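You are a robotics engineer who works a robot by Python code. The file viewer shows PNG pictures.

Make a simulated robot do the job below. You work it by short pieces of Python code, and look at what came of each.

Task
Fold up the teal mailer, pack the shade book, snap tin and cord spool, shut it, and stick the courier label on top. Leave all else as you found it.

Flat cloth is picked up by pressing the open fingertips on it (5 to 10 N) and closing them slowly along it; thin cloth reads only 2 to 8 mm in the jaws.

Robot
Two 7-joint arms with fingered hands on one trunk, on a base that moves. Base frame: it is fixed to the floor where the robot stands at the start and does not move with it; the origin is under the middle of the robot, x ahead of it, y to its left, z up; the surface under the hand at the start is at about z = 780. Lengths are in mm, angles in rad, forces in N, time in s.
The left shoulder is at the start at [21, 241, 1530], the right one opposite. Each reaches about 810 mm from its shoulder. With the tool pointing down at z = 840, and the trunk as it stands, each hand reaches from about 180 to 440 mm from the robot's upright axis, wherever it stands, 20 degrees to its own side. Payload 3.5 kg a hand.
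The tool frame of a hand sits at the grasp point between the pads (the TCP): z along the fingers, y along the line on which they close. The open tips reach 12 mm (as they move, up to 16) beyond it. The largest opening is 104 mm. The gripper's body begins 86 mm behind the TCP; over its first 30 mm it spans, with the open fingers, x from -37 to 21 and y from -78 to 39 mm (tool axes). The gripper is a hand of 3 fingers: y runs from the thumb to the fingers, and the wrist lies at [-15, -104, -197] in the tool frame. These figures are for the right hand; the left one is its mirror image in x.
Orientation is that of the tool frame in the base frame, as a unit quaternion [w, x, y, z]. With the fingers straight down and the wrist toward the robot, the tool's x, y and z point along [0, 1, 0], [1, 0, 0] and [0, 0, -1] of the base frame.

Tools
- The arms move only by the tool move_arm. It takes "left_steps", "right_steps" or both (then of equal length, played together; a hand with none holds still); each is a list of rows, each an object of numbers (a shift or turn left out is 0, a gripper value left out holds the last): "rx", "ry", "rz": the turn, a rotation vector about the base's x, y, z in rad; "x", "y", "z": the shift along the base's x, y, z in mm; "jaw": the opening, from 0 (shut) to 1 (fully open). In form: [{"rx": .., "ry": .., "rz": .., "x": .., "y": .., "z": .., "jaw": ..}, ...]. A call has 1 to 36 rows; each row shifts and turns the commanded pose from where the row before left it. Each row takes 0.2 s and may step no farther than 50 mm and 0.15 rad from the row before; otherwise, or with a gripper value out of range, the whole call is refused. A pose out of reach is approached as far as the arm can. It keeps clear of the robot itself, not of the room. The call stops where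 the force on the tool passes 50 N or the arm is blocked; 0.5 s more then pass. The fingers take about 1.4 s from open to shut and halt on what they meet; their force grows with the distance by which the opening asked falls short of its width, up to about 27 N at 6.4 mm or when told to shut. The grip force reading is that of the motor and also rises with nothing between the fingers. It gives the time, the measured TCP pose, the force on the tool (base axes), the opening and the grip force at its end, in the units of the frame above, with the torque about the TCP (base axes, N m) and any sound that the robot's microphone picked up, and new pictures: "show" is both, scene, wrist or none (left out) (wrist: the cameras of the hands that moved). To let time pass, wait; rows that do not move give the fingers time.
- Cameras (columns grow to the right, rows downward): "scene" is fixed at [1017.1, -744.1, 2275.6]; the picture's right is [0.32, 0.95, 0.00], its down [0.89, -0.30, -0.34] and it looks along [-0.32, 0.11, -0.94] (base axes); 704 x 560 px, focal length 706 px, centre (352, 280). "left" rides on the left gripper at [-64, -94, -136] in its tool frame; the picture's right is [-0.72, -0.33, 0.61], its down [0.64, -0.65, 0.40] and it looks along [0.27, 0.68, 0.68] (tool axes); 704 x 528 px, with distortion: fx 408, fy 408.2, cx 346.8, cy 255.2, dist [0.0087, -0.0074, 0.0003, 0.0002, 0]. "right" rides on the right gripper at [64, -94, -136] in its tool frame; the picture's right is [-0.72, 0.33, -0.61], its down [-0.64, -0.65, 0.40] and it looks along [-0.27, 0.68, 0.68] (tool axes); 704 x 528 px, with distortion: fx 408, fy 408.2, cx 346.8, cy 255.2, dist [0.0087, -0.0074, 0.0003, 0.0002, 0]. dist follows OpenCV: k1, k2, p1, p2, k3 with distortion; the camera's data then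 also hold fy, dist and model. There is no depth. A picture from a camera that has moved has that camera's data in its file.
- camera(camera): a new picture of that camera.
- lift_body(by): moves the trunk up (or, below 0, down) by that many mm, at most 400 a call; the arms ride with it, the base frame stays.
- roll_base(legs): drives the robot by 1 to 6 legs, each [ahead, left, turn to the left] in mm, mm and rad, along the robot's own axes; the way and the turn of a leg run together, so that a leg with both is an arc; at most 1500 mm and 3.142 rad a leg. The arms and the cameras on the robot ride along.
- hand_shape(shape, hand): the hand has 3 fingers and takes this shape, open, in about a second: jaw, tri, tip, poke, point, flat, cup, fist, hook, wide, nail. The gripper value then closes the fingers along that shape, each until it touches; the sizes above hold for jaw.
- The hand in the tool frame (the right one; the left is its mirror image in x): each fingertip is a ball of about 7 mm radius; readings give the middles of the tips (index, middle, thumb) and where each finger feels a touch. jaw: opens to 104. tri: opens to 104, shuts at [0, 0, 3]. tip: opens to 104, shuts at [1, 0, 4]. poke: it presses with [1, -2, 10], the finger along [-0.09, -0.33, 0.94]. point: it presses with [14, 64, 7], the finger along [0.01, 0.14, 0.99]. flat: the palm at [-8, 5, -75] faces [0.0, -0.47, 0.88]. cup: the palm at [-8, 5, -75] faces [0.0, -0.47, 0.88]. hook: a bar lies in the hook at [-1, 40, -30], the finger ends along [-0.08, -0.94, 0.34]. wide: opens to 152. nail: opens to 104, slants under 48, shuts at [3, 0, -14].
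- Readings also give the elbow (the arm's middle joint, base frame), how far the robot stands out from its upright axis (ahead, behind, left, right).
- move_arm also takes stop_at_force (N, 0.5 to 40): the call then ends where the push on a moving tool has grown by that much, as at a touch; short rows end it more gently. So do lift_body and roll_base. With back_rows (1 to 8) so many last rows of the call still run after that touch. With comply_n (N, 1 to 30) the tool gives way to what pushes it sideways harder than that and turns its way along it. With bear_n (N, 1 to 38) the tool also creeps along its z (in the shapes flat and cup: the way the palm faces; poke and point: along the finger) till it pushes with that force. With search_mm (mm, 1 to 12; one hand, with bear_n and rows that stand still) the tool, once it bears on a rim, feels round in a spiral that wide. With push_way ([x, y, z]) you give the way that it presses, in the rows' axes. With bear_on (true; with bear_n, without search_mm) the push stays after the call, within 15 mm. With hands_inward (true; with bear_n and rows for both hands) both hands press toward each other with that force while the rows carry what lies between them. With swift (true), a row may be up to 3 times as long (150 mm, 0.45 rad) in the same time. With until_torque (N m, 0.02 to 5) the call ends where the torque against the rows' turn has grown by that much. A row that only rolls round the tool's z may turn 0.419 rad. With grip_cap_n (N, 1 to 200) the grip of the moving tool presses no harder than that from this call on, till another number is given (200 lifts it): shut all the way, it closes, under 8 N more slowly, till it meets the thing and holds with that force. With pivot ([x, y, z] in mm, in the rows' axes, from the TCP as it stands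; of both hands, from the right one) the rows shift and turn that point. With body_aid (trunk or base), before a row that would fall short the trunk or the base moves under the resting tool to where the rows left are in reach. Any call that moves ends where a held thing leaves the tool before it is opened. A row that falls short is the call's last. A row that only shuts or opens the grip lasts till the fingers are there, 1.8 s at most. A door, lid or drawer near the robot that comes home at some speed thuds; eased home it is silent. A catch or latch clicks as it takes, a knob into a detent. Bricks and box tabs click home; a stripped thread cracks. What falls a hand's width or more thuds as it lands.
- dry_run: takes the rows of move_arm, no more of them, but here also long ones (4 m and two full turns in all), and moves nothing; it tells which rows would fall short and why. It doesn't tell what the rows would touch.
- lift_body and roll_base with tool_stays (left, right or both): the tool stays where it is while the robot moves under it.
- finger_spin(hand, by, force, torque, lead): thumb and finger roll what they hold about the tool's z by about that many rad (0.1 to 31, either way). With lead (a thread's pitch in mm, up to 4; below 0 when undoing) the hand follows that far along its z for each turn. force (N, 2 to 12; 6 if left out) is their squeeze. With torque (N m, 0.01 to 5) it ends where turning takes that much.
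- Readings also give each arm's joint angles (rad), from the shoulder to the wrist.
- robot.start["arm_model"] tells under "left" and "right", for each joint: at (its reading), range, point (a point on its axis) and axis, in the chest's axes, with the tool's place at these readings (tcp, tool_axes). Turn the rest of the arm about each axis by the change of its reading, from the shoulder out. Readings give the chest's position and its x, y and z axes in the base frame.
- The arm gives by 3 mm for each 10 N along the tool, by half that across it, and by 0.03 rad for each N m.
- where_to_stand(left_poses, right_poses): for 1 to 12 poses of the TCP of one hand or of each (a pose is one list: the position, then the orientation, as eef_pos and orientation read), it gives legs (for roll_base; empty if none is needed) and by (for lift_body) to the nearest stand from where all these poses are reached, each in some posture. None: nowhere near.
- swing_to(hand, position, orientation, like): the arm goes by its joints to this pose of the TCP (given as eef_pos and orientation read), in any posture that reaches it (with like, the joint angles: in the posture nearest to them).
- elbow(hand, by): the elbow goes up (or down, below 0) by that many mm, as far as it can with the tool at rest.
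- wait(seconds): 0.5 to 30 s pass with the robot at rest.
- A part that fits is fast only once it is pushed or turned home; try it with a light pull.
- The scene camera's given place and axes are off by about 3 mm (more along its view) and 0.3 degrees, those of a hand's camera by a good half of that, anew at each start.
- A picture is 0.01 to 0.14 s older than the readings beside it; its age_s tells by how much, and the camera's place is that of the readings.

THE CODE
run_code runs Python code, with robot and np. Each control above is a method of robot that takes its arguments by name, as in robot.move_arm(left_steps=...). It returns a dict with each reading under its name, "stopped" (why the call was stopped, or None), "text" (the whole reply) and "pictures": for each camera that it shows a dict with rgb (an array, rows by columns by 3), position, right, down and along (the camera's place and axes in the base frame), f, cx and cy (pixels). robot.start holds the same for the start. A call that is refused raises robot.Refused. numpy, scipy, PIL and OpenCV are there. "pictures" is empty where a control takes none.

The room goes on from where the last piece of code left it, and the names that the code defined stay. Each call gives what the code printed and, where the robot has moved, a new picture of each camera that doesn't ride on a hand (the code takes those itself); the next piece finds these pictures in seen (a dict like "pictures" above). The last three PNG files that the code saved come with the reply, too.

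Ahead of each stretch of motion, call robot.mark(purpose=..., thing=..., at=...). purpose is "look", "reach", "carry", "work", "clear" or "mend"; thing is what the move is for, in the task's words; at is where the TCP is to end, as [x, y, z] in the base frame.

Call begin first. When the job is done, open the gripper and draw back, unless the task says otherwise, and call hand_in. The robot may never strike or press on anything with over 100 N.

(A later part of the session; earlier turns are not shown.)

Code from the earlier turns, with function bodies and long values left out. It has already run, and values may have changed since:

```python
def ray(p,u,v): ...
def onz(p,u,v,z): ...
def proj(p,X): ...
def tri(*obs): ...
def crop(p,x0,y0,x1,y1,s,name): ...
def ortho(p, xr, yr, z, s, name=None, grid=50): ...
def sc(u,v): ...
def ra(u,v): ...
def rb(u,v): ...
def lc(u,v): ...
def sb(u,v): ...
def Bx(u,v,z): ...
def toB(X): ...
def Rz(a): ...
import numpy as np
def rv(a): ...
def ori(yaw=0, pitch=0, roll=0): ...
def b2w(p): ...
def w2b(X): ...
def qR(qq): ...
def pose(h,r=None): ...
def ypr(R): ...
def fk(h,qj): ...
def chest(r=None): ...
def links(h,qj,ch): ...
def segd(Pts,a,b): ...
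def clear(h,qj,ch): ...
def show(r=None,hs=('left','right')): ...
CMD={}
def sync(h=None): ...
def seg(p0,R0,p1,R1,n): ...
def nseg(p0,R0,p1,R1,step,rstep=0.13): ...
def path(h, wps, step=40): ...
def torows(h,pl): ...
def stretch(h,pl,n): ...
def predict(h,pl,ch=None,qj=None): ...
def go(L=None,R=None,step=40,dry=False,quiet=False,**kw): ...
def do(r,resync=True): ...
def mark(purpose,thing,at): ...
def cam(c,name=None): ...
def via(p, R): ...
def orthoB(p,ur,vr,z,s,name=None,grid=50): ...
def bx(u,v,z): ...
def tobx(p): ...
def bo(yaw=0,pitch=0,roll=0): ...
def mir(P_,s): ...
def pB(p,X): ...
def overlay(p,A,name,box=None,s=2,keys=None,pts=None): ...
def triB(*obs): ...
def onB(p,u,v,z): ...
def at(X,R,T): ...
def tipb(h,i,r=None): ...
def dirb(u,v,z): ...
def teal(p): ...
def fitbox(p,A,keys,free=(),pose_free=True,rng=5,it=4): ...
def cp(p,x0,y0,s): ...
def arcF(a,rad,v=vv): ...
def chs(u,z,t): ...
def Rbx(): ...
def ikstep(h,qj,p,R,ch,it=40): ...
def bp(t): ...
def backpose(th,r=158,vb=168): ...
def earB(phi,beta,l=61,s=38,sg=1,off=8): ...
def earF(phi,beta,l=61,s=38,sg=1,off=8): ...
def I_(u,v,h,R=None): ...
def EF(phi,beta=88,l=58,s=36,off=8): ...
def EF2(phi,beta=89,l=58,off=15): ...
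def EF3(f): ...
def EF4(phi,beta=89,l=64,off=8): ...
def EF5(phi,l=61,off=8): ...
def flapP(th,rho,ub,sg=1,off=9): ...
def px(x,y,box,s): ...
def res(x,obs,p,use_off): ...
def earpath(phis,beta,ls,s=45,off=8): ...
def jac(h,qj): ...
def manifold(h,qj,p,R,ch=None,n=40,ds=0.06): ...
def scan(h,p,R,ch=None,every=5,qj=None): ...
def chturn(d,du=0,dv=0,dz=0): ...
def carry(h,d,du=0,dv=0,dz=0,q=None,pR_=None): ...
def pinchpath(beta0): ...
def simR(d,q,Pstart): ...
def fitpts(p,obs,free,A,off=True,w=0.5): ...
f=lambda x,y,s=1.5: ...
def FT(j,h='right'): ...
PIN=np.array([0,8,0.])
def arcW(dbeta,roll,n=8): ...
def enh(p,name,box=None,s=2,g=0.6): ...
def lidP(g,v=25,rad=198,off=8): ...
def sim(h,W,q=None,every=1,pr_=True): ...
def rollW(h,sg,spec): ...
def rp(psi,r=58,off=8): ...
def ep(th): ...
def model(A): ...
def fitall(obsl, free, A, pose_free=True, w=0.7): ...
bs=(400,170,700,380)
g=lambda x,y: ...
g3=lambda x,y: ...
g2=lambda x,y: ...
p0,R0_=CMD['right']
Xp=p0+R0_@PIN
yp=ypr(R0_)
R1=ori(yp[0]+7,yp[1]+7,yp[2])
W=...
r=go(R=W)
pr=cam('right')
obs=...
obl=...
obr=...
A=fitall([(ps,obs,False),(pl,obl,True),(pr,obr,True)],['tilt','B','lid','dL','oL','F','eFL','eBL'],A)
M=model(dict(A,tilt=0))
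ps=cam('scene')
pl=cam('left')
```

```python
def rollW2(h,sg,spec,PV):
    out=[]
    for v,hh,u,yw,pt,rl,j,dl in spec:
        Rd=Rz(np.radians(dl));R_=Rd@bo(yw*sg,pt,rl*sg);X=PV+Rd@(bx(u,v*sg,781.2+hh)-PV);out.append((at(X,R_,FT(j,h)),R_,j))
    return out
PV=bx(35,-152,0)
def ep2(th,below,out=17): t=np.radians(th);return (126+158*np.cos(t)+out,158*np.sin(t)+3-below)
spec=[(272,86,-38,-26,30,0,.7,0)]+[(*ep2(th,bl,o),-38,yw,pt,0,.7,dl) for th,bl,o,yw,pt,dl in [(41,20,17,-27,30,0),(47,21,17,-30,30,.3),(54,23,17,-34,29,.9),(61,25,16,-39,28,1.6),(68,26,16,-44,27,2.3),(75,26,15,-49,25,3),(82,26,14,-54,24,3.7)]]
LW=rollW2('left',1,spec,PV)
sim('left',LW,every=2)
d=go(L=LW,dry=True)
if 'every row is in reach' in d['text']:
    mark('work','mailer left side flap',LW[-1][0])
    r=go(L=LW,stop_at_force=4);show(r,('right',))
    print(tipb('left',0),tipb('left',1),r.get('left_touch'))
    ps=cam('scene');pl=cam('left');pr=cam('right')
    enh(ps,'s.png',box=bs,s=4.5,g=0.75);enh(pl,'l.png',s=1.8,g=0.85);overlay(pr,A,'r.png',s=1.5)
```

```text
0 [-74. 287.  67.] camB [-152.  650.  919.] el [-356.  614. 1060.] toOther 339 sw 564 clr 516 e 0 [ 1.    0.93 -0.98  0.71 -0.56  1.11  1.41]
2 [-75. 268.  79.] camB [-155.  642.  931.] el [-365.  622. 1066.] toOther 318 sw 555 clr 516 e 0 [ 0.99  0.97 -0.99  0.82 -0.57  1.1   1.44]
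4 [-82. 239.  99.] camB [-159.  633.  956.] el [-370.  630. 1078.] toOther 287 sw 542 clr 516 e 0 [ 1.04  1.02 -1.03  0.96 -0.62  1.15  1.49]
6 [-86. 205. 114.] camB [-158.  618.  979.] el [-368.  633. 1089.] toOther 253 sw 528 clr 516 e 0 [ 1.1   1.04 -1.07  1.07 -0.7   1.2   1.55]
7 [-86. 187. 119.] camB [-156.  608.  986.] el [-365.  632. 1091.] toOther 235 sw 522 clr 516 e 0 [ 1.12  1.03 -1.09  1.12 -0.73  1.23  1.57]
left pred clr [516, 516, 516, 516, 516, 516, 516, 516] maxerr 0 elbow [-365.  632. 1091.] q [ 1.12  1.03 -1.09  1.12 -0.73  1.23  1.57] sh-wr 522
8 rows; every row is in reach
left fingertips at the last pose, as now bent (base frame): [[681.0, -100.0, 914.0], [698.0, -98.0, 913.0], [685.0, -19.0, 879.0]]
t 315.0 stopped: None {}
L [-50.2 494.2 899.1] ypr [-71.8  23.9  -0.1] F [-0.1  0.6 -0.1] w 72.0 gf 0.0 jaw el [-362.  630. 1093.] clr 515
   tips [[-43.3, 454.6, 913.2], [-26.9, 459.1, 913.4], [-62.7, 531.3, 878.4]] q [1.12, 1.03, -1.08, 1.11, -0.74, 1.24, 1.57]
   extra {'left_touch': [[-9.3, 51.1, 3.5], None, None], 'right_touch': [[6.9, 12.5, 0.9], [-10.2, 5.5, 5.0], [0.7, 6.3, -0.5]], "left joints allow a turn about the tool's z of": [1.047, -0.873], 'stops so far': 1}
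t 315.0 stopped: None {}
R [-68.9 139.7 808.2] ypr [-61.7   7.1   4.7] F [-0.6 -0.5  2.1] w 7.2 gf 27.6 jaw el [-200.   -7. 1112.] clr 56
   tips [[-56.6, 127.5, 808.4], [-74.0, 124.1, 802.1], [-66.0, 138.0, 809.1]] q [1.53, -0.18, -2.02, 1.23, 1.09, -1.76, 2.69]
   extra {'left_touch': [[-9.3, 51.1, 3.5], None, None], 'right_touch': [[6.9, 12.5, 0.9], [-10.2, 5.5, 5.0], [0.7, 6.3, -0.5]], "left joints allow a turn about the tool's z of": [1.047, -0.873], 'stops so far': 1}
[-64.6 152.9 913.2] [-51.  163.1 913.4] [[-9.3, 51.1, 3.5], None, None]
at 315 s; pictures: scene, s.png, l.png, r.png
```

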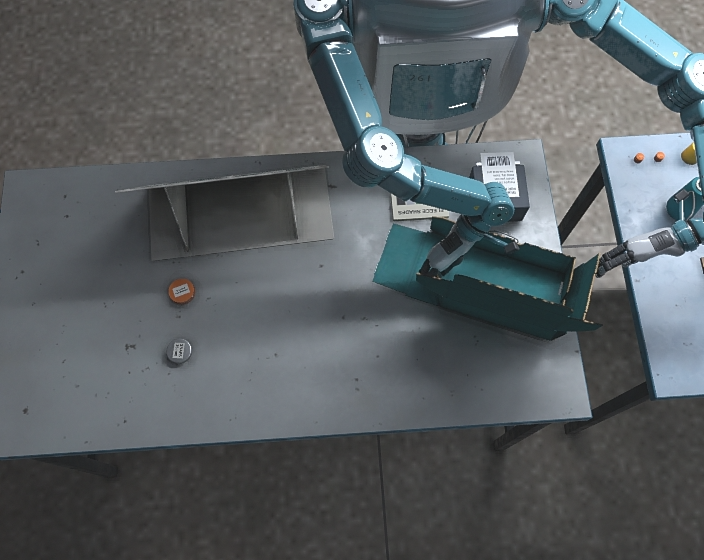

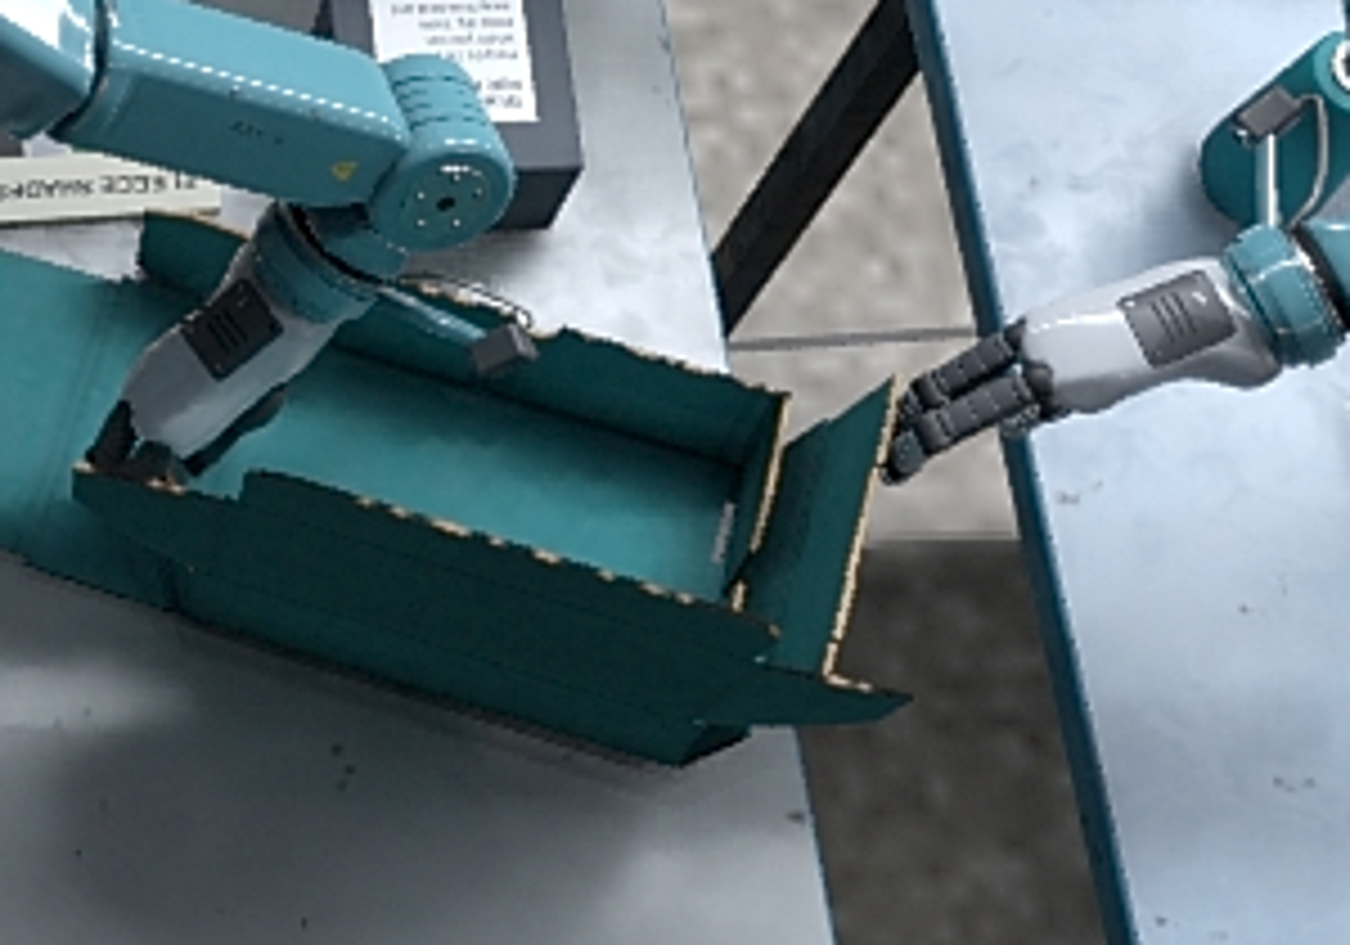

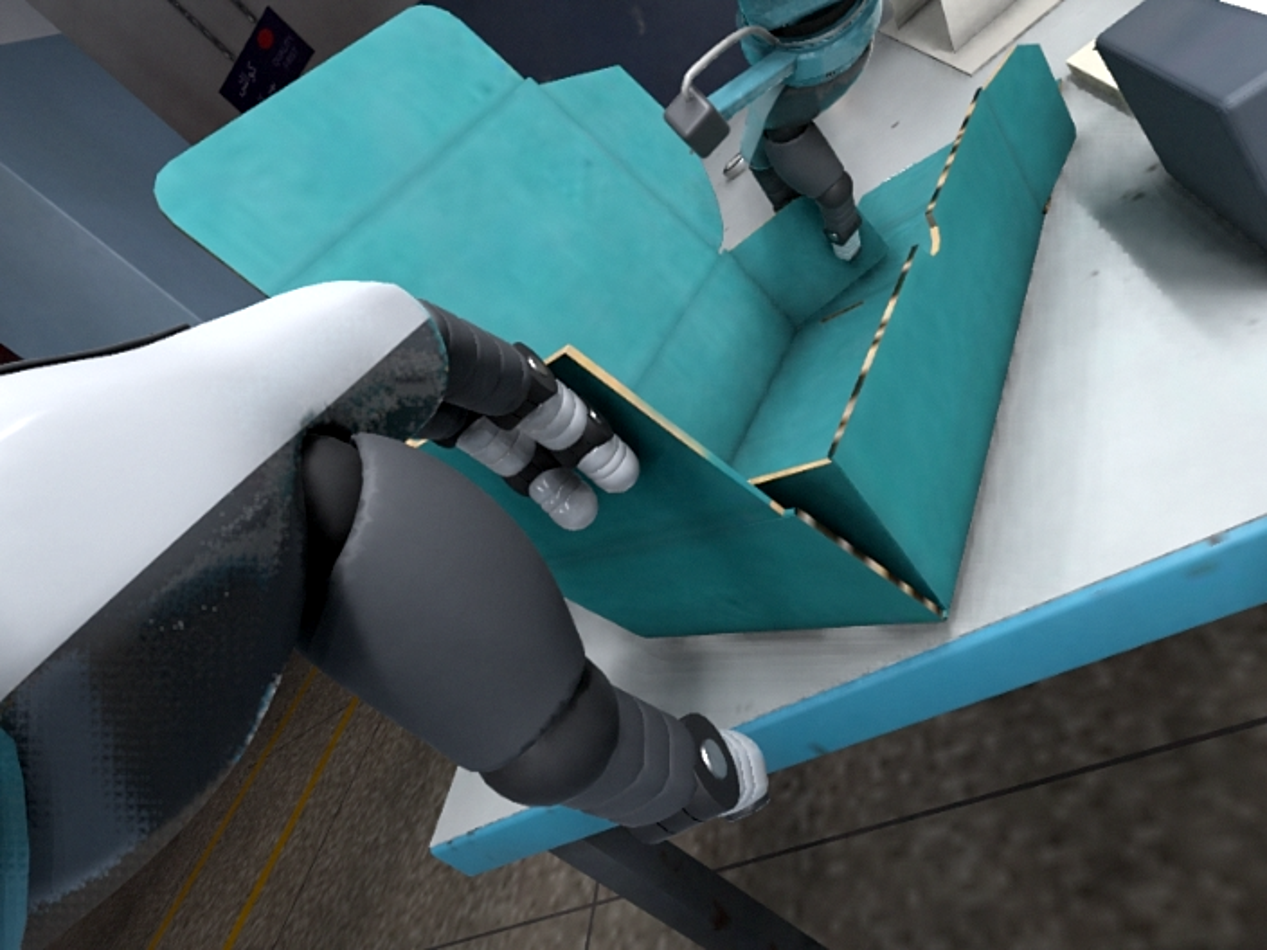

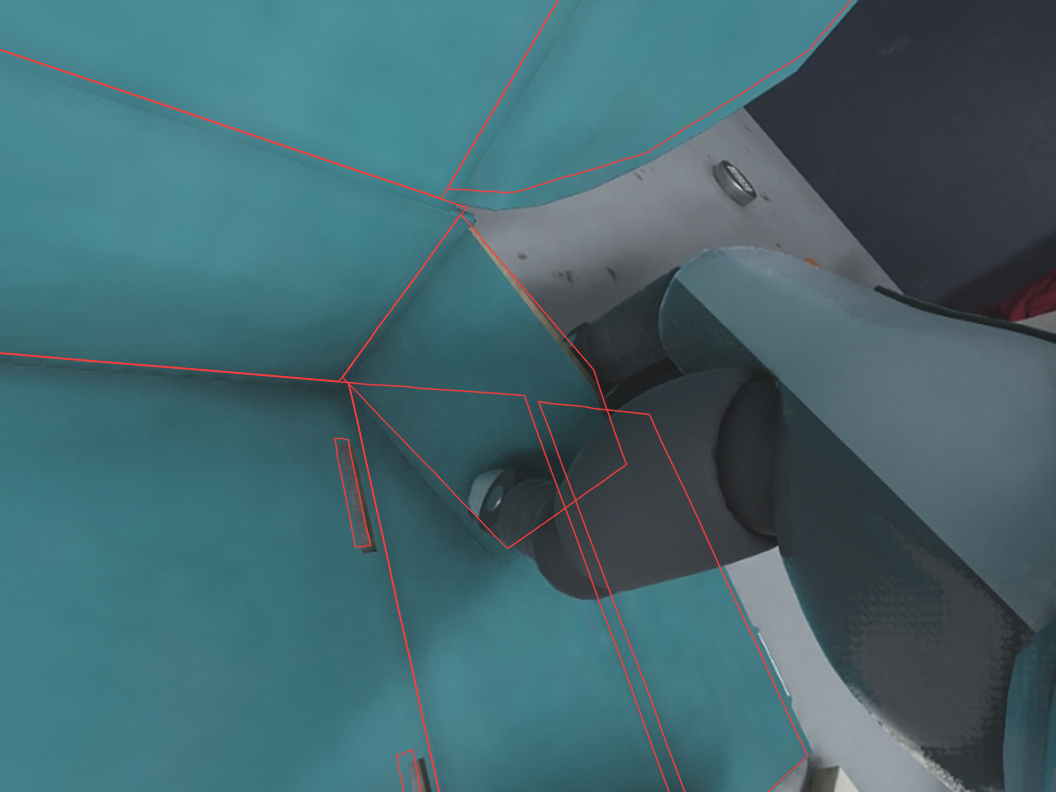

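```python
g3=lambda x,y:px(x,y,(0,0),1.8)
obs=[(('base',1),g(183,613)),(('base',2),g(680,767)),(('oL',2),g(750,738)),(('iL',2),g(826,676)),(('iL',3),g(895,375)),(('dL',4),g(912,697)),(('F',2),g(788,394)),(('dR',4),g(78,467)),(('tuck',7),g(757,661)),(('tuck',0),g(240,497)),(('oR',2),g(22,562))]
obl=[(('iL',3),g3(568,348)),(('oL',3),g3(797,511)),(('oL',0),g3(945,616)),(('F',2),g3(833,458)),(('F',1),g3(981,90)),(('base',1),g3(795,326)),(('base',2),g3(648,637)),(('dR',4),g3(620,66)),(('lid',1),g3(528,78)),(('B',1),g3(726,251))]
obr=[(('B',1),g2(475,220)),(('B',0),g2(348,386)),(('slotR1',2),g2(352,443)),(('slotR1',3),g2(377,551)),(('iR',3),g2(812,754))]
A.update(oL=76,sL=2,iL=2)
A=fitall([(ps,obs,False),(pl,obl,True),(pr,obr,True)],['tilt','B','lid','dL','oL','iL','F'],A)
print(np.array([tobx(x)-[0,0,781.2] for x in model(A)['iL']]).round(1));print(tipb('left',0),tipb('left',1))
overlay(ps,A,'s.png',box=bs,s=4.5);overlay(pl,A,'l.png',s=1.5)
PV=bx(35,-152,0)
spec=[(146,134,-48,-56,22,0,.7,0),(132,136,-47,-60,21,1,.7,0),(118,135,-46,-64,20,2,.7,0),(104,131,-45,-68,18,3,.7,0)]
specb=[(*rp(ps_,52),-44,yw,pt,rl,j,0) for ps_,yw,pt,rl,j in [(135,-72,15,4,.7),(150,-76,12,5,.7),(165,-80,8,6,.7),(180,-83,4,7,.66),(195,-85,0,8,.6),(210,-85,0,8,.54),(225,-85,0,8,.46),(240,-85,0,8,.34),(253,-85,0,8,.22),(263,-85,0,8,.12)]]
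sim('left',rollW2('left',1,spec+specb,PV),every=2)
```

```text
c [-41.9 288.9] yaw -20.65 {'tilt': 2.1, 'B': 88.8, 'lid': -7.8, 'dL': 9.6, 'oL': 78.2, 'iL': 1.3, 'F': 84.2} off [ 0.6 -1.5  2.1 -1.1 -0.7  0.1] res [-1.8 -0.3 -0.6  0.1 -0.3 -1.2 -0.4  0.4  0.6  0.   2.6  0.1  0.4  0.5
 -2.6 -1.2 -0.8 -0.5 -0.5  1.2  1.   0.3  0.4 -1.1  1.5  0.9  0.2 -0.6
  0.2  0.3  1.3  0.2 -0.5 -0.4 -0.5  1.4  0.9 -0.5  0.6 -0.4 -1.   0.3
  0.3  0.  -0.5 -0.8 -0.5  0.1  0.9 -0.5 -2.   0.1  0.1  0.4 -0.2  0.1
 -0.4 -0.4]
[[-78.5 139.7  92.1]
 [ 78.5 139.7  92.1]
 [ 75.5 148.  165.1]
 [-75.5 148.  165.1]]
[-59.7 154.5 913.2] [-46.  164.5 913.4]
0 [-73. 179. 121.] camB [-142.  602.  993.] el [-347.  621. 1092.] toOther 223 sw 529 clr 515 e 0 [ 1.18  0.97 -1.11  1.07 -0.79  1.31  1.56]
2 [-66. 155. 123.] camB [-129.  585.  998.] el [-332.  612. 1093.] toOther 198 sw 527 clr 515 e 0 [ 1.22  0.92 -1.13  1.08 -0.84  1.36  1.53]
4 [-59. 132. 111.] camB [-116.  562.  995.] el [-317.  600. 1093.] toOther 177 sw 523 clr 515 e 0 [ 1.26  0.86 -1.18  1.11 -0.93  1.38  1.5 ]
6 [-54. 117.  95.] camB [-105.  541.  991.] el [-305.  589. 1094.] toOther 167 sw 518 clr 515 e 0 [ 1.29  0.81 -1.23  1.15 -1.05  1.38  1.47]
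8 [-50. 108.  74.] camB [-105.  520.  981.] el [-302.  586. 1093.] toOther 167 sw 505 clr 515 e 0 [ 1.3   0.8  -1.29  1.25 -1.18  1.31  1.49]
10 [-50. 111.  49.] camB [-103.  523.  956.] el [-300.  579. 1083.] toOther 170 sw 514 clr 515 e 0 [ 1.26  0.77 -1.3   1.18 -1.18  1.28  1.44]
12 [-49. 118.  33.] camB [-100.  529.  940.] el [-297.  573. 1076.] toOther 178 sw 523 clr 515 e 0 [ 1.24  0.74 -1.3   1.11 -1.18  1.28  1.38]
13 [-48. 121.  29.] camB [-98. 532. 936.] el [-296.  571. 1075.] toOther 181 sw 527 clr 515 e 0 [ 1.24  0.73 -1.3   1.08 -1.18  1.29  1.36]
at 315 s; pictures: s.png, l.png
```

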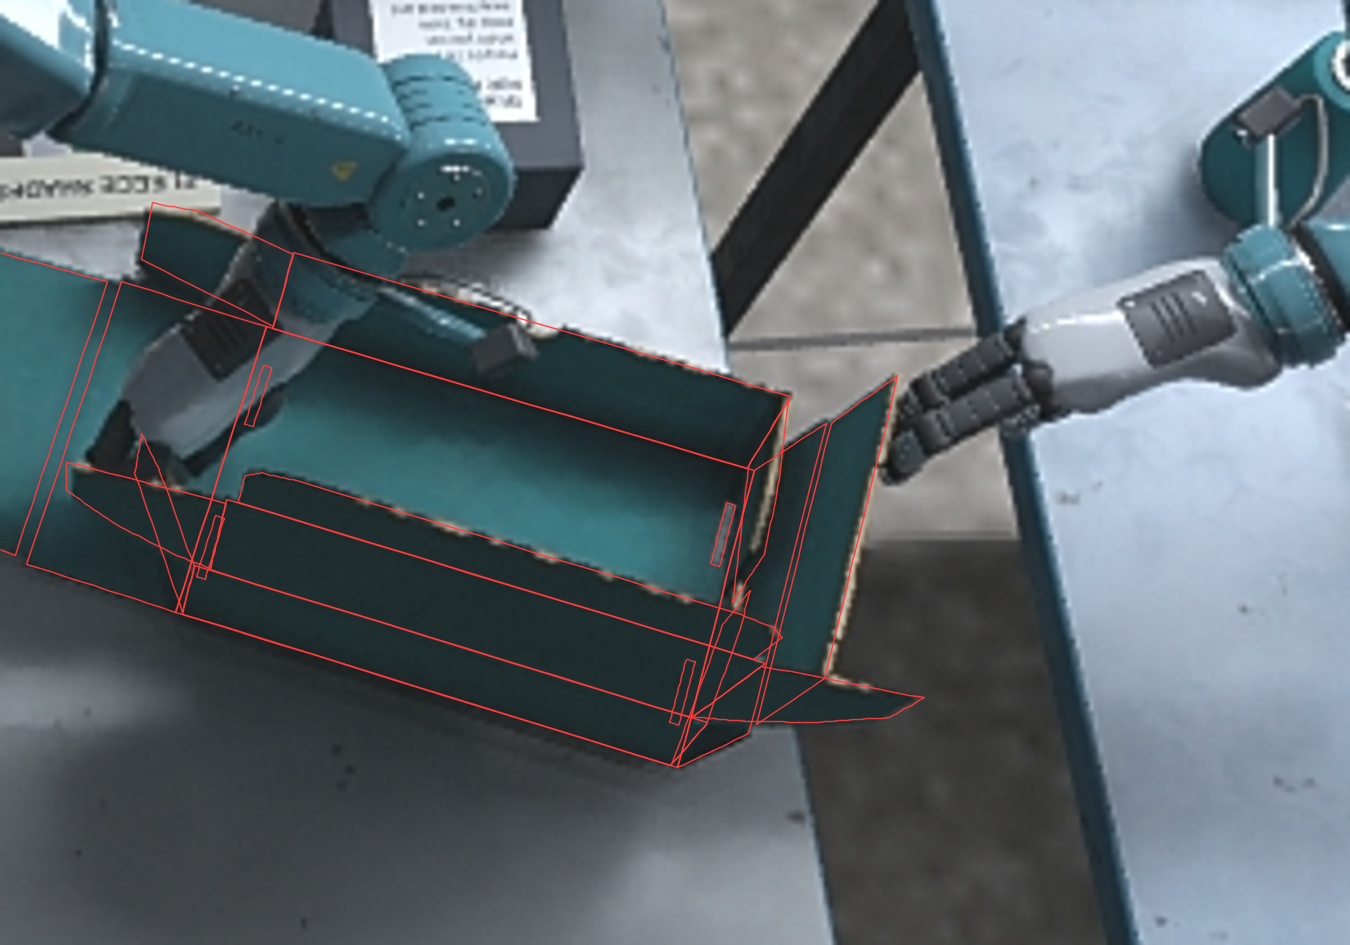

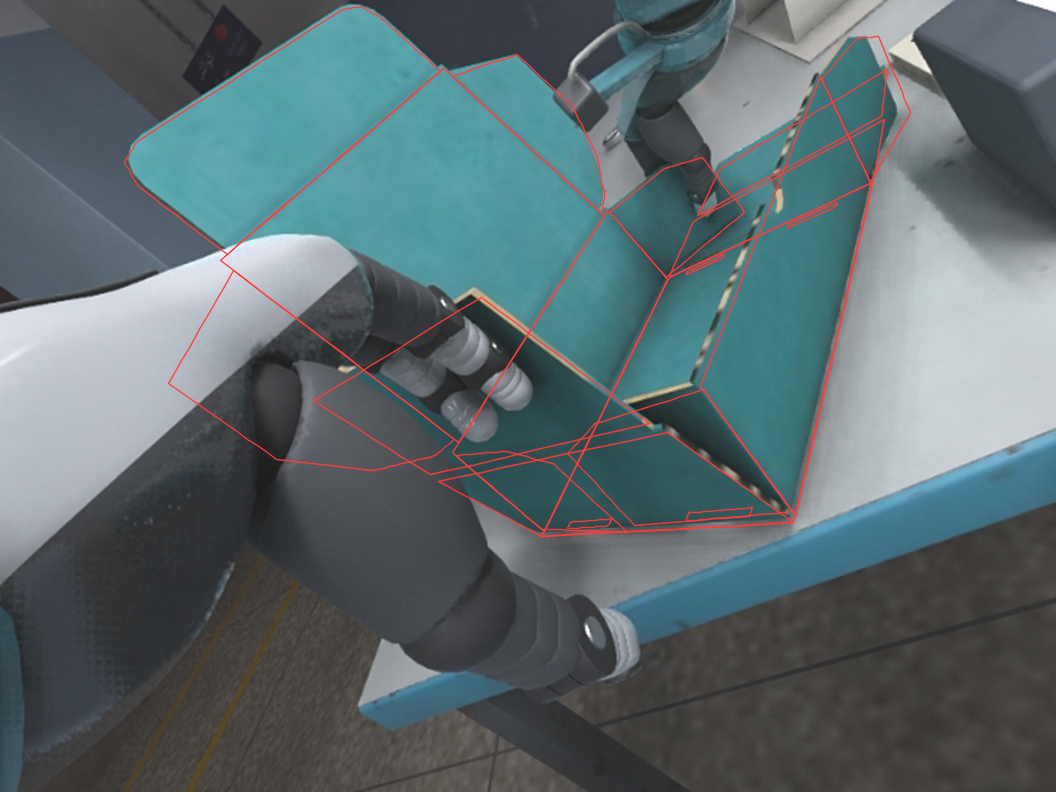

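```python
LW=rollW2('left',1,spec+specb[:2],PV)
mark('work','mailer left side flap',LW[-1][0])
r=go(L=LW,stop_at_force=6);show(r,('right',))
print(tipb('left',0),tipb('left',1),r.get('left_touch'))
ps=cam('scene');pl=cam('left');pr=cam('right')
A.update(oL=95,sL=30,iL=30,tilt=0.5,eFL=95,eBL=95)
overlay(ps,A,'s.png',box=bs,s=4.5,keys=['base','oL','iL','F','iR','oR']);enh(pl,'l.png',s=1.8,g=0.85);overlay(pr,A,'r.png',s=1.5)
```

```text
t 318.6 stopped: None {}
L [-50.8 422.8 885.7] ypr [-96.6  12.2   4.7] F [0.3 1.5 1.8] w 73.1 gf 0.1 jaw el [-309.  593. 1092.] clr 516
   tips [[-62.3, 378.2, 890.9], [-45.3, 379.2, 892.4], [-45.2, 465.0, 873.4]] q [1.27, 0.83, -1.2, 1.12, -0.98, 1.39, 1.49]
   extra {'left_touch': [[-9.3, 49.7, 10.6], None, None], 'right_touch': [[5.1, 13.3, 0.7], [-9.6, 6.7, 5.4], [0.0, 6.8, -1.0]], "left joints allow a turn about the tool's z of": [4.887, -1.047], 'stops so far': 1}
t 318.6 stopped: None {}
R [-68.6 139.4 808.8] ypr [-61.9   7.1   4.7] F [-0.1 -1.7  2.4] w 8.0 gf 26.9 jaw el [-200.   -7. 1112.] clr 56
   tips [[-56.7, 127.3, 808.8], [-72.1, 125.5, 802.3], [-65.8, 137.7, 809.7]] q [1.53, -0.18, -2.02, 1.23, 1.09, -1.76, 2.69]
   extra {'left_touch': [[-9.3, 49.7, 10.6], None, None], 'right_touch': [[5.1, 13.3, 0.7], [-9.6, 6.7, 5.4], [0.0, 6.8, -1.0]], "left joints allow a turn about the tool's z of": [4.887, -1.047], 'stops so far': 1}
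[-50.6  76.3 890.9] [-35.   83.3 892.4] [[-9.3, 49.7, 10.6], None, None]
at 319 s; pictures: scene, s.png, l.png, r.png
```

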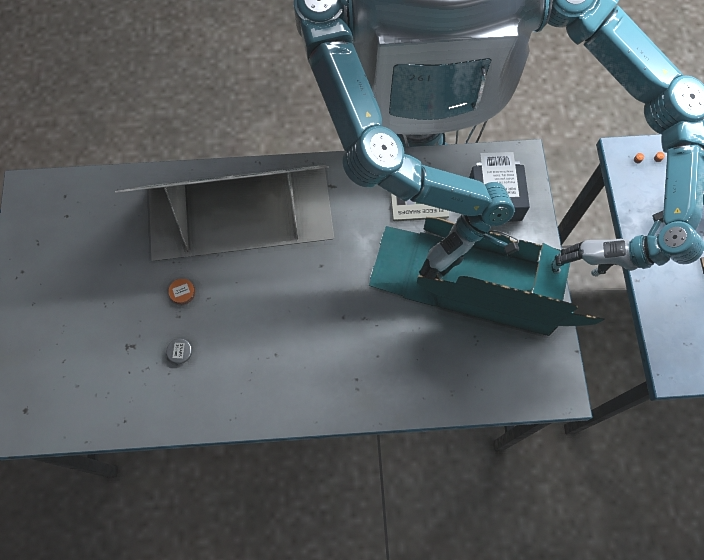

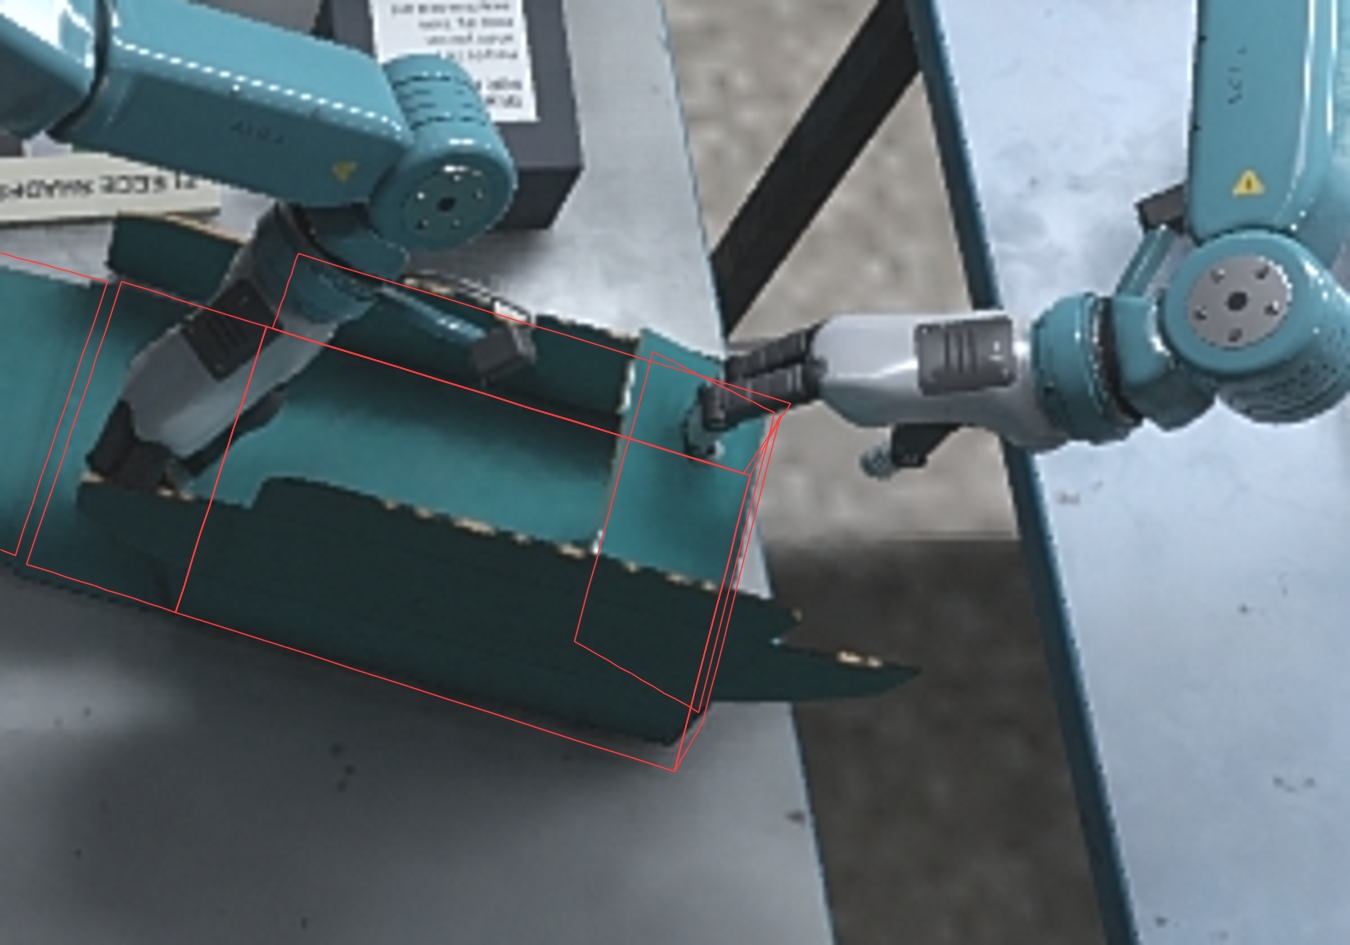

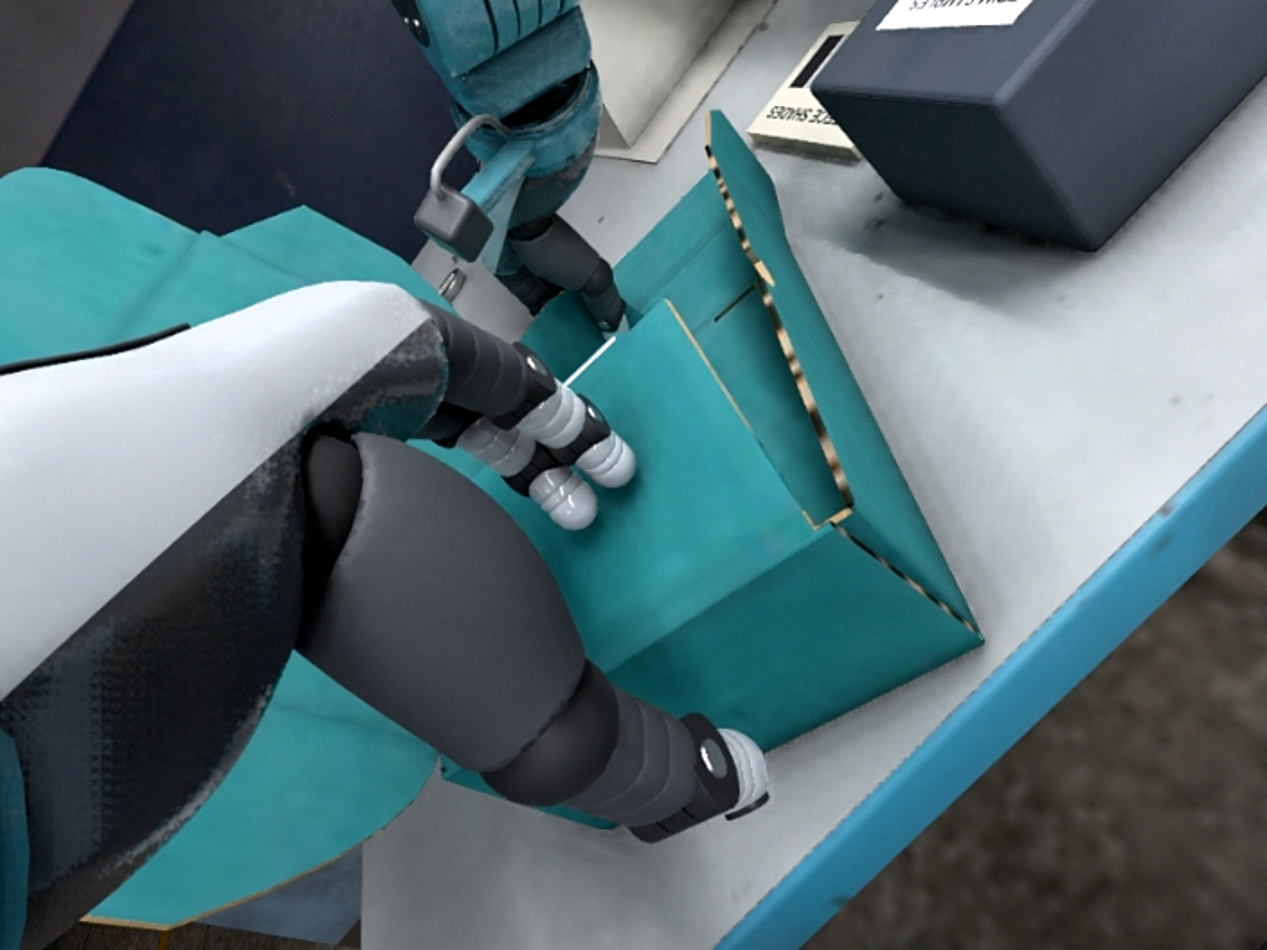

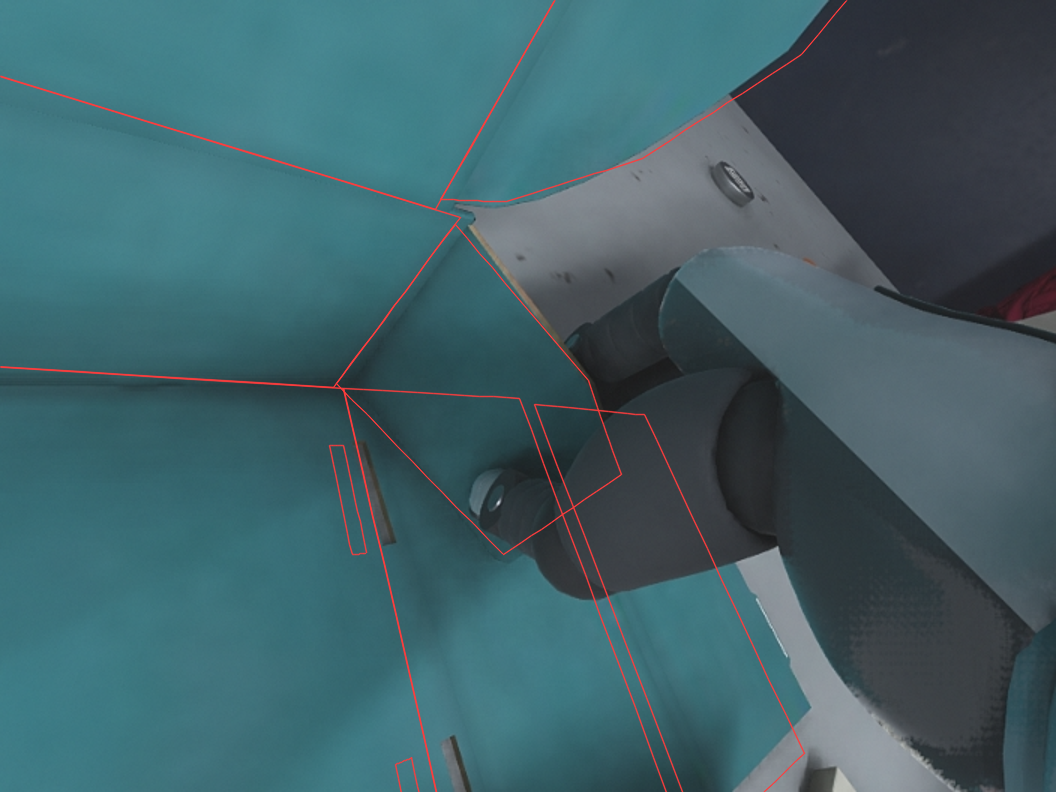

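```python
obs=[(('base',1),g(178,613)),(('base',2),g(668,745)),(('iL',3),g(640,329)),(('dL',4),g(920,671)),(('dR',4),g(82,480)),(('tuck',7),g(775,641)),(('tuck',0),g(250,508)),(('oR',2),g(10,570))]
obl=[(('iL',3),g3(668,300)),(('iL',0),g3(815,528)),(('oL',3),g3(833,523)),(('oL',0),g3(982,640)),(('F',2),g3(852,508)),(('F',1),g3(709,148)),(('base',2),g3(610,829)),(('dR',4),g3(304,206)),(('lid',1),g3(203,231)),(('B',2),g3(444,777))]
obr=[(('B',1),g2(475,218)),(('B',0),g2(352,385)),(('slotR1',2),g2(365,443)),(('slotR1',3),g2(396,543)),(('iR',3),g2(811,708))]
A=fitall([(ps,obs,False),(pl,obl,True),(pr,obr,True)],['tilt','B','lid','oL','sL','iL','F'],A)
print(np.array([tobx(x)-[0,0,781.2] for x in model(A)['iL']]).round(1));print(tipb('left',0),tipb('left',1),tipb('left',2))
overlay(ps,A,'s.png',box=bs,s=4.5,keys=['base','oL','iL','F','iR','oR']);overlay(pl,A,'l.png',s=1.5,keys=['base','oL','iL','F','eFL','eBL'])
```

```text
c [-50.6 280.7] yaw -17.15 {'tilt': -0.0, 'B': 88.0, 'lid': -6.6, 'oL': 91.8, 'sL': -24.2, 'iL': 83.3, 'F': 85.6} off [ 0.5 -1.   1.4 -1.2 -0.6  0. ] res [-3.4 -0.2 -0.2 -0.3  3.8  0.3  1.8 -0.  -2.6 -1.3 -2.3  0.1 -0.6  0.
  0.4  0.6  0.4 -0.7  1.   0.1  1.9 -0.9 -1.  -0.  -0.2  2.   0.9  0.3
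 -0.1 -1.1  0.1  1.   0.8 -0.8 -0.8  0.2  0.6  0.3 -1.1 -0.8 -0.4  0.
  0.2 -0.7 -0.3  0.1  0.2 -0.4  0.1  0.4 -1.6  0.6]
[[-78.5 126.3  83.4]
 [ 78.5 126.3  83.4]
 [ 75.5  62.1 119.3]
 [-75.5  62.1 119.3]]
[-39.9  89.7 890.9] [-23.9  95.7 892.4] [-49.2 177.7 873.4]
at 319 s; pictures: s.png, l.png
```

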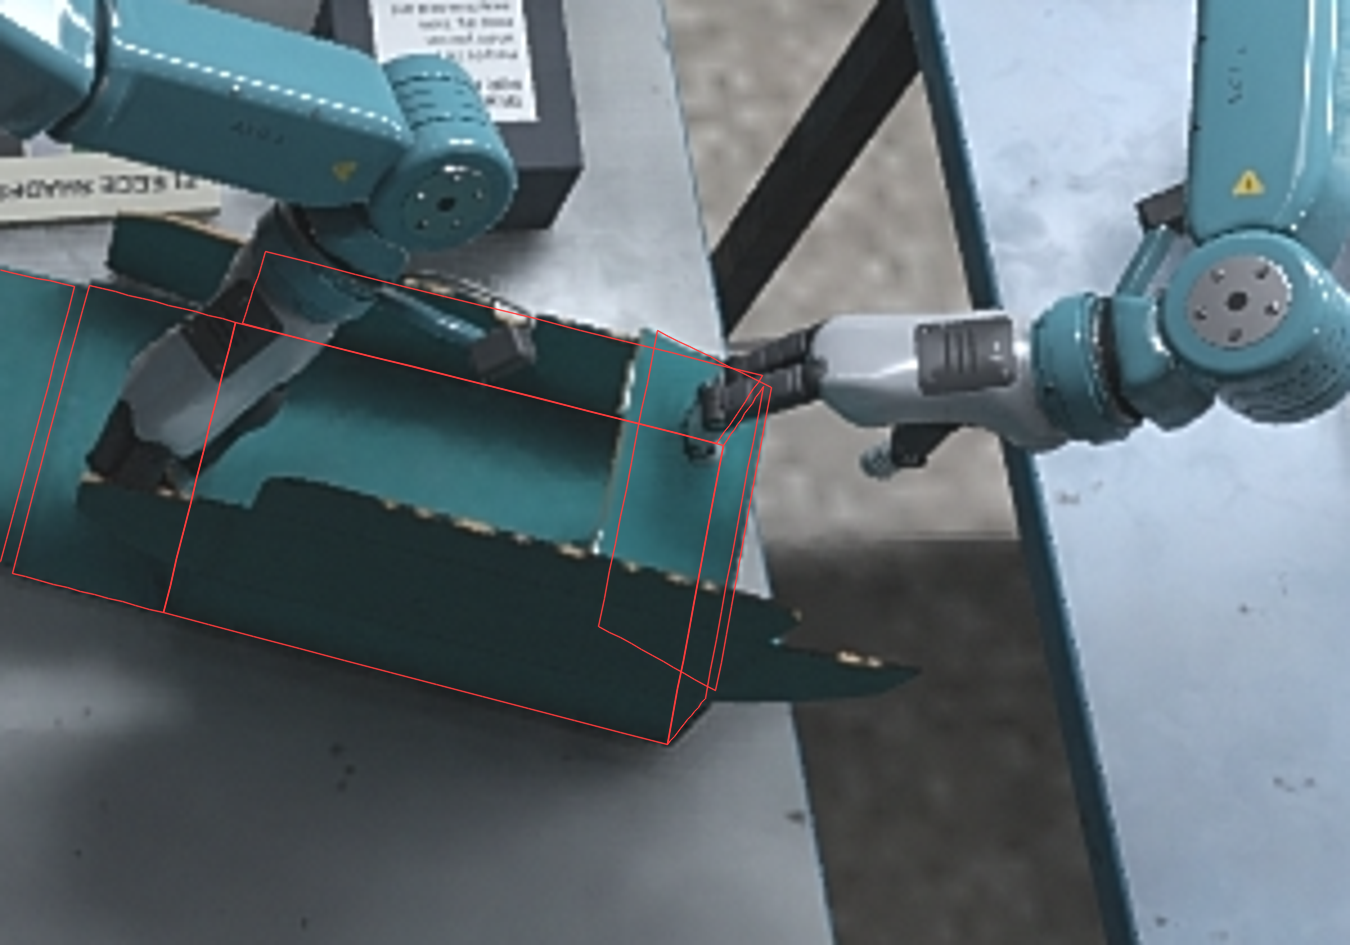

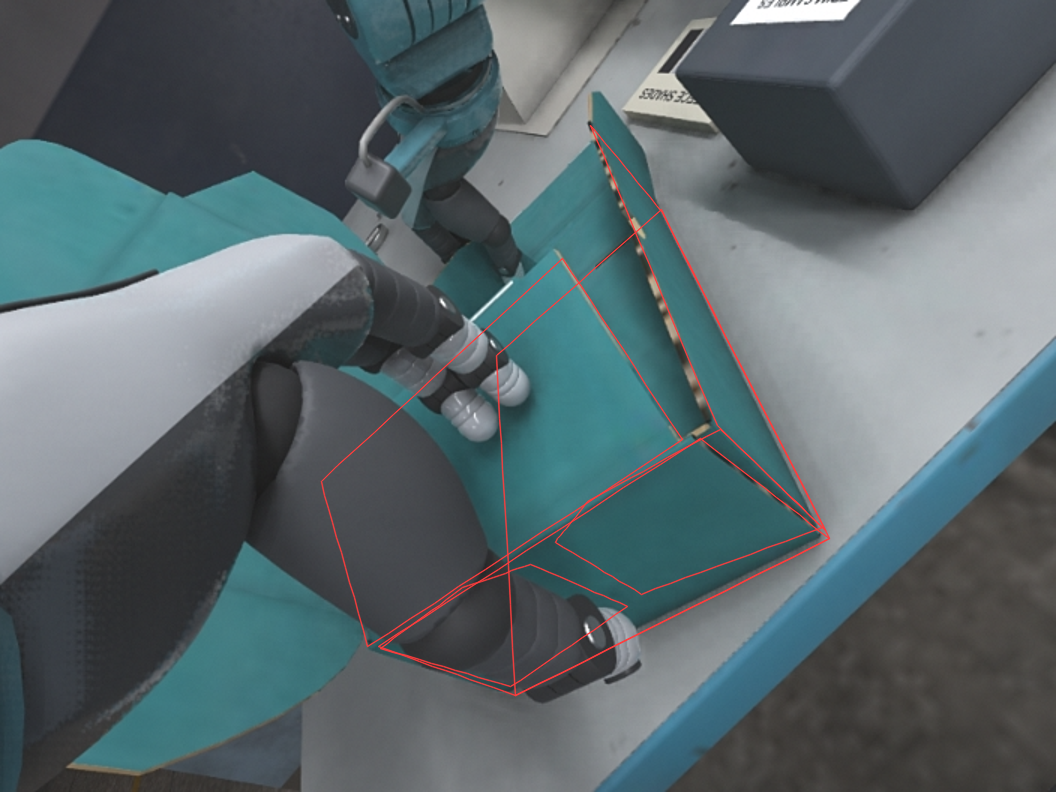

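```python
model1=model
def model(A):
    if 'kL' in A: A=dict(A,sL=A['kL'],iL=A['kL'])
    if 'kR' in A: A=dict(A,sR=A['kR'],iR=A['kR'])
    return model1(A)
A['kL']=30
A=fitall([(ps,obs[1:],False),(pl,obl,True),(pr,obr,True)],['B','lid','oL','kL','F'],dict(A,tilt=0))
print(np.array([tobx(x)-[0,0,781.2] for x in model(A)['iL']]).round(1));print(tipb('left',0),tipb('left',1))
def rp2(psi,r,c,off=8): t=np.radians(psi);return (c[0]+r*np.cos(t)+off*np.sin(t),c[1]+r*np.sin(t)-off*np.cos(t))
specb=[(*rp2(ps_,rr,c),u,yw,pt,rl,j,0) for ps_,rr,c,u,yw,pt,rl,j in [(165,43,(120,81),-31,-82,8,5,.68),(180,45,(120,80),-30,-85,4,6,.65),(195,46,(120,79),-29,-87,1,6,.6),(210,47,(120,78),-28,-88,0,6,.54),(225,48,(120,77),-28,-88,0,6,.46),(240,48,(120,77),-28,-88,0,6,.36),(253,48,(120,77),-28,-88,0,6,.26),(262,48,(120,77),-28,-88,0,6,.17)]]
LW=rollW2('left',1,specb,PV);sim('left',LW,every=2)
d=go(L=LW,dry=True)
if 'every row is in reach' in d['text']:
    mark('work','mailer left side flap',LW[5][0])
    r=go(L=LW[:6],stop_at_force=8);show(r,('right',))
    print(tipb('left',0),tipb('left',1),tipb('left',2),r.get('left_touch'))
    ps=cam('scene');pl=cam('left');pr=cam('right')
    A.update(oL=90,kL=75,eFL=90,eBL=90)
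    overlay(ps,A,'s.png',box=bs,s=4.5,keys=['base','oL','iL','F','iR','oR']);enh(pl,'l.png',s=1.8,g=0.85);overlay(pr,A,'r.png',s=1.5)
```

```text
c [-50.4 280.3] yaw -17.15 {'B': 88.0, 'lid': -6.5, 'oL': 90.8, 'kL': 30.4, 'F': 85.4} off [ 0.6 -1.   1.2 -1.4 -0.4 -0.1] res [-0.4 -0.2  0.9  0.   1.7 -0.  -2.8 -1.3 -2.5  0.  -0.7  0.   0.2  0.7
  0.4 -0.7  0.8  0.3  0.2 -2.4 -4.8  0.   1.   1.6  0.9  0.3 -0.2 -1.1
  0.1  0.9  0.7 -0.7 -0.7  0.4  0.6  0.3 -1.2 -1.  -0.3 -0.1  0.2 -0.7
 -0.2  0.1  0.2 -0.5  0.1  0.3 -1.7  0.5]
[[-78.5 121.3  83. ]
 [ 78.5 121.3  83. ]
 [ 75.5  56.6 117.9]
 [-75.5  56.6 117.9]]
[-40.3  90.  890.9] [-24.3  96.  892.4]
0 [-39. 122.  97.] camB [-107.  531.  994.] el [-305.  589. 1094.] toOther 159 sw 513 clr 516 e 0 [ 1.29  0.81 -1.24  1.18 -1.05  1.35  1.53]
2 [-34. 112.  77.] camB [-102.  509.  985.] el [-295.  579. 1093.] toOther 157 sw 508 clr 506 e 0 [ 1.31  0.77 -1.3   1.23 -1.17  1.32  1.54]
4 [-32. 111.  52.] camB [-99. 507. 962.] el [-291.  571. 1083.] toOther 156 sw 515 clr 509 e 0 [ 1.28  0.73 -1.31  1.17 -1.19  1.3   1.49]
6 [-32. 119.  37.] camB [-96. 514. 946.] el [-290.  566. 1077.] toOther 164 sw 524 clr 516 e 0 [ 1.26  0.71 -1.31  1.11 -1.19  1.3   1.44]
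7 [-31. 121.  34.] camB [-95. 516. 944.] el [-289.  565. 1076.] toOther 167 sw 526 clr 516 e 0 [ 1.26  0.71 -1.31  1.09 -1.19  1.3   1.42]
left pred clr [516, 514, 506, 505, 509, 514, 516, 516] maxerr 0 elbow [-289.  565. 1076.] q [ 1.26  0.71 -1.31  1.09 -1.19  1.3   1.42] sh-wr 526
8 rows; every row is in reach
left fingertips at the last pose, as now bent (base frame): [[637.0, -180.0, 810.0], [653.0, -186.0, 811.0], [690.0, -107.0, 811.0]]
t 322.3 stopped: None {}
L [-46.1 399.1 824.7] ypr [-1.052e+02 -1.000e-01  6.100e+00] F [-0.3 -0.2  3.4] w 32.7 gf 4.8 jaw el [-291.  567. 1078.] clr 514
   tips [[-56.7, 378.4, 820.0], [-41.0, 372.0, 821.8], [-40.9, 417.8, 821.7]] q [1.27, 0.72, -1.31, 1.14, -1.19, 1.3, 1.46]
   extra {'left_touch': [[-5.4, 19.2, 6.2], None, [0.1, -13.4, 2.9]], 'right_touch': [[6.5, 12.3, 1.0], [-8.9, 5.4, 6.2], [-0.1, 7.2, -1.0]], "left joints allow a turn about the tool's z of": [5.061, -1.047], 'stops so far': 1}
t 322.3 stopped: None {}
R [-69.  139.5 808.1] ypr [-61.7   7.1   4.6] F [ 0.3 -1.   1.4] w 8.1 gf 27.0 jaw el [-200.   -7. 1112.] clr 56
   tips [[-57.0, 127.4, 808.1], [-72.4, 125.6, 801.6], [-66.1, 137.8, 809.0]] q [1.53, -0.18, -2.03, 1.23, 1.09, -1.76, 2.69]
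   extra {'left_touch': [[-5.4, 19.2, 6.2], None, [0.1, -13.4, 2.9]], 'right_touch': [[6.5, 12.3, 1.0], [-8.9, 5.4, 6.2], [-0.1, 7.2, -1.0]], "left joints allow a turn about the tool's z of": [5.061, -1.047], 'stops so far': 1}
[-34.9  91.8 820. ] [-18.1  90.4 821.8] [-31.4 134.2 821.7] [[-5.4, 19.2, 6.2], None, [0.1, -13.4, 2.9]]
at 322 s; pictures: scene, s.png, l.png, r.png
```

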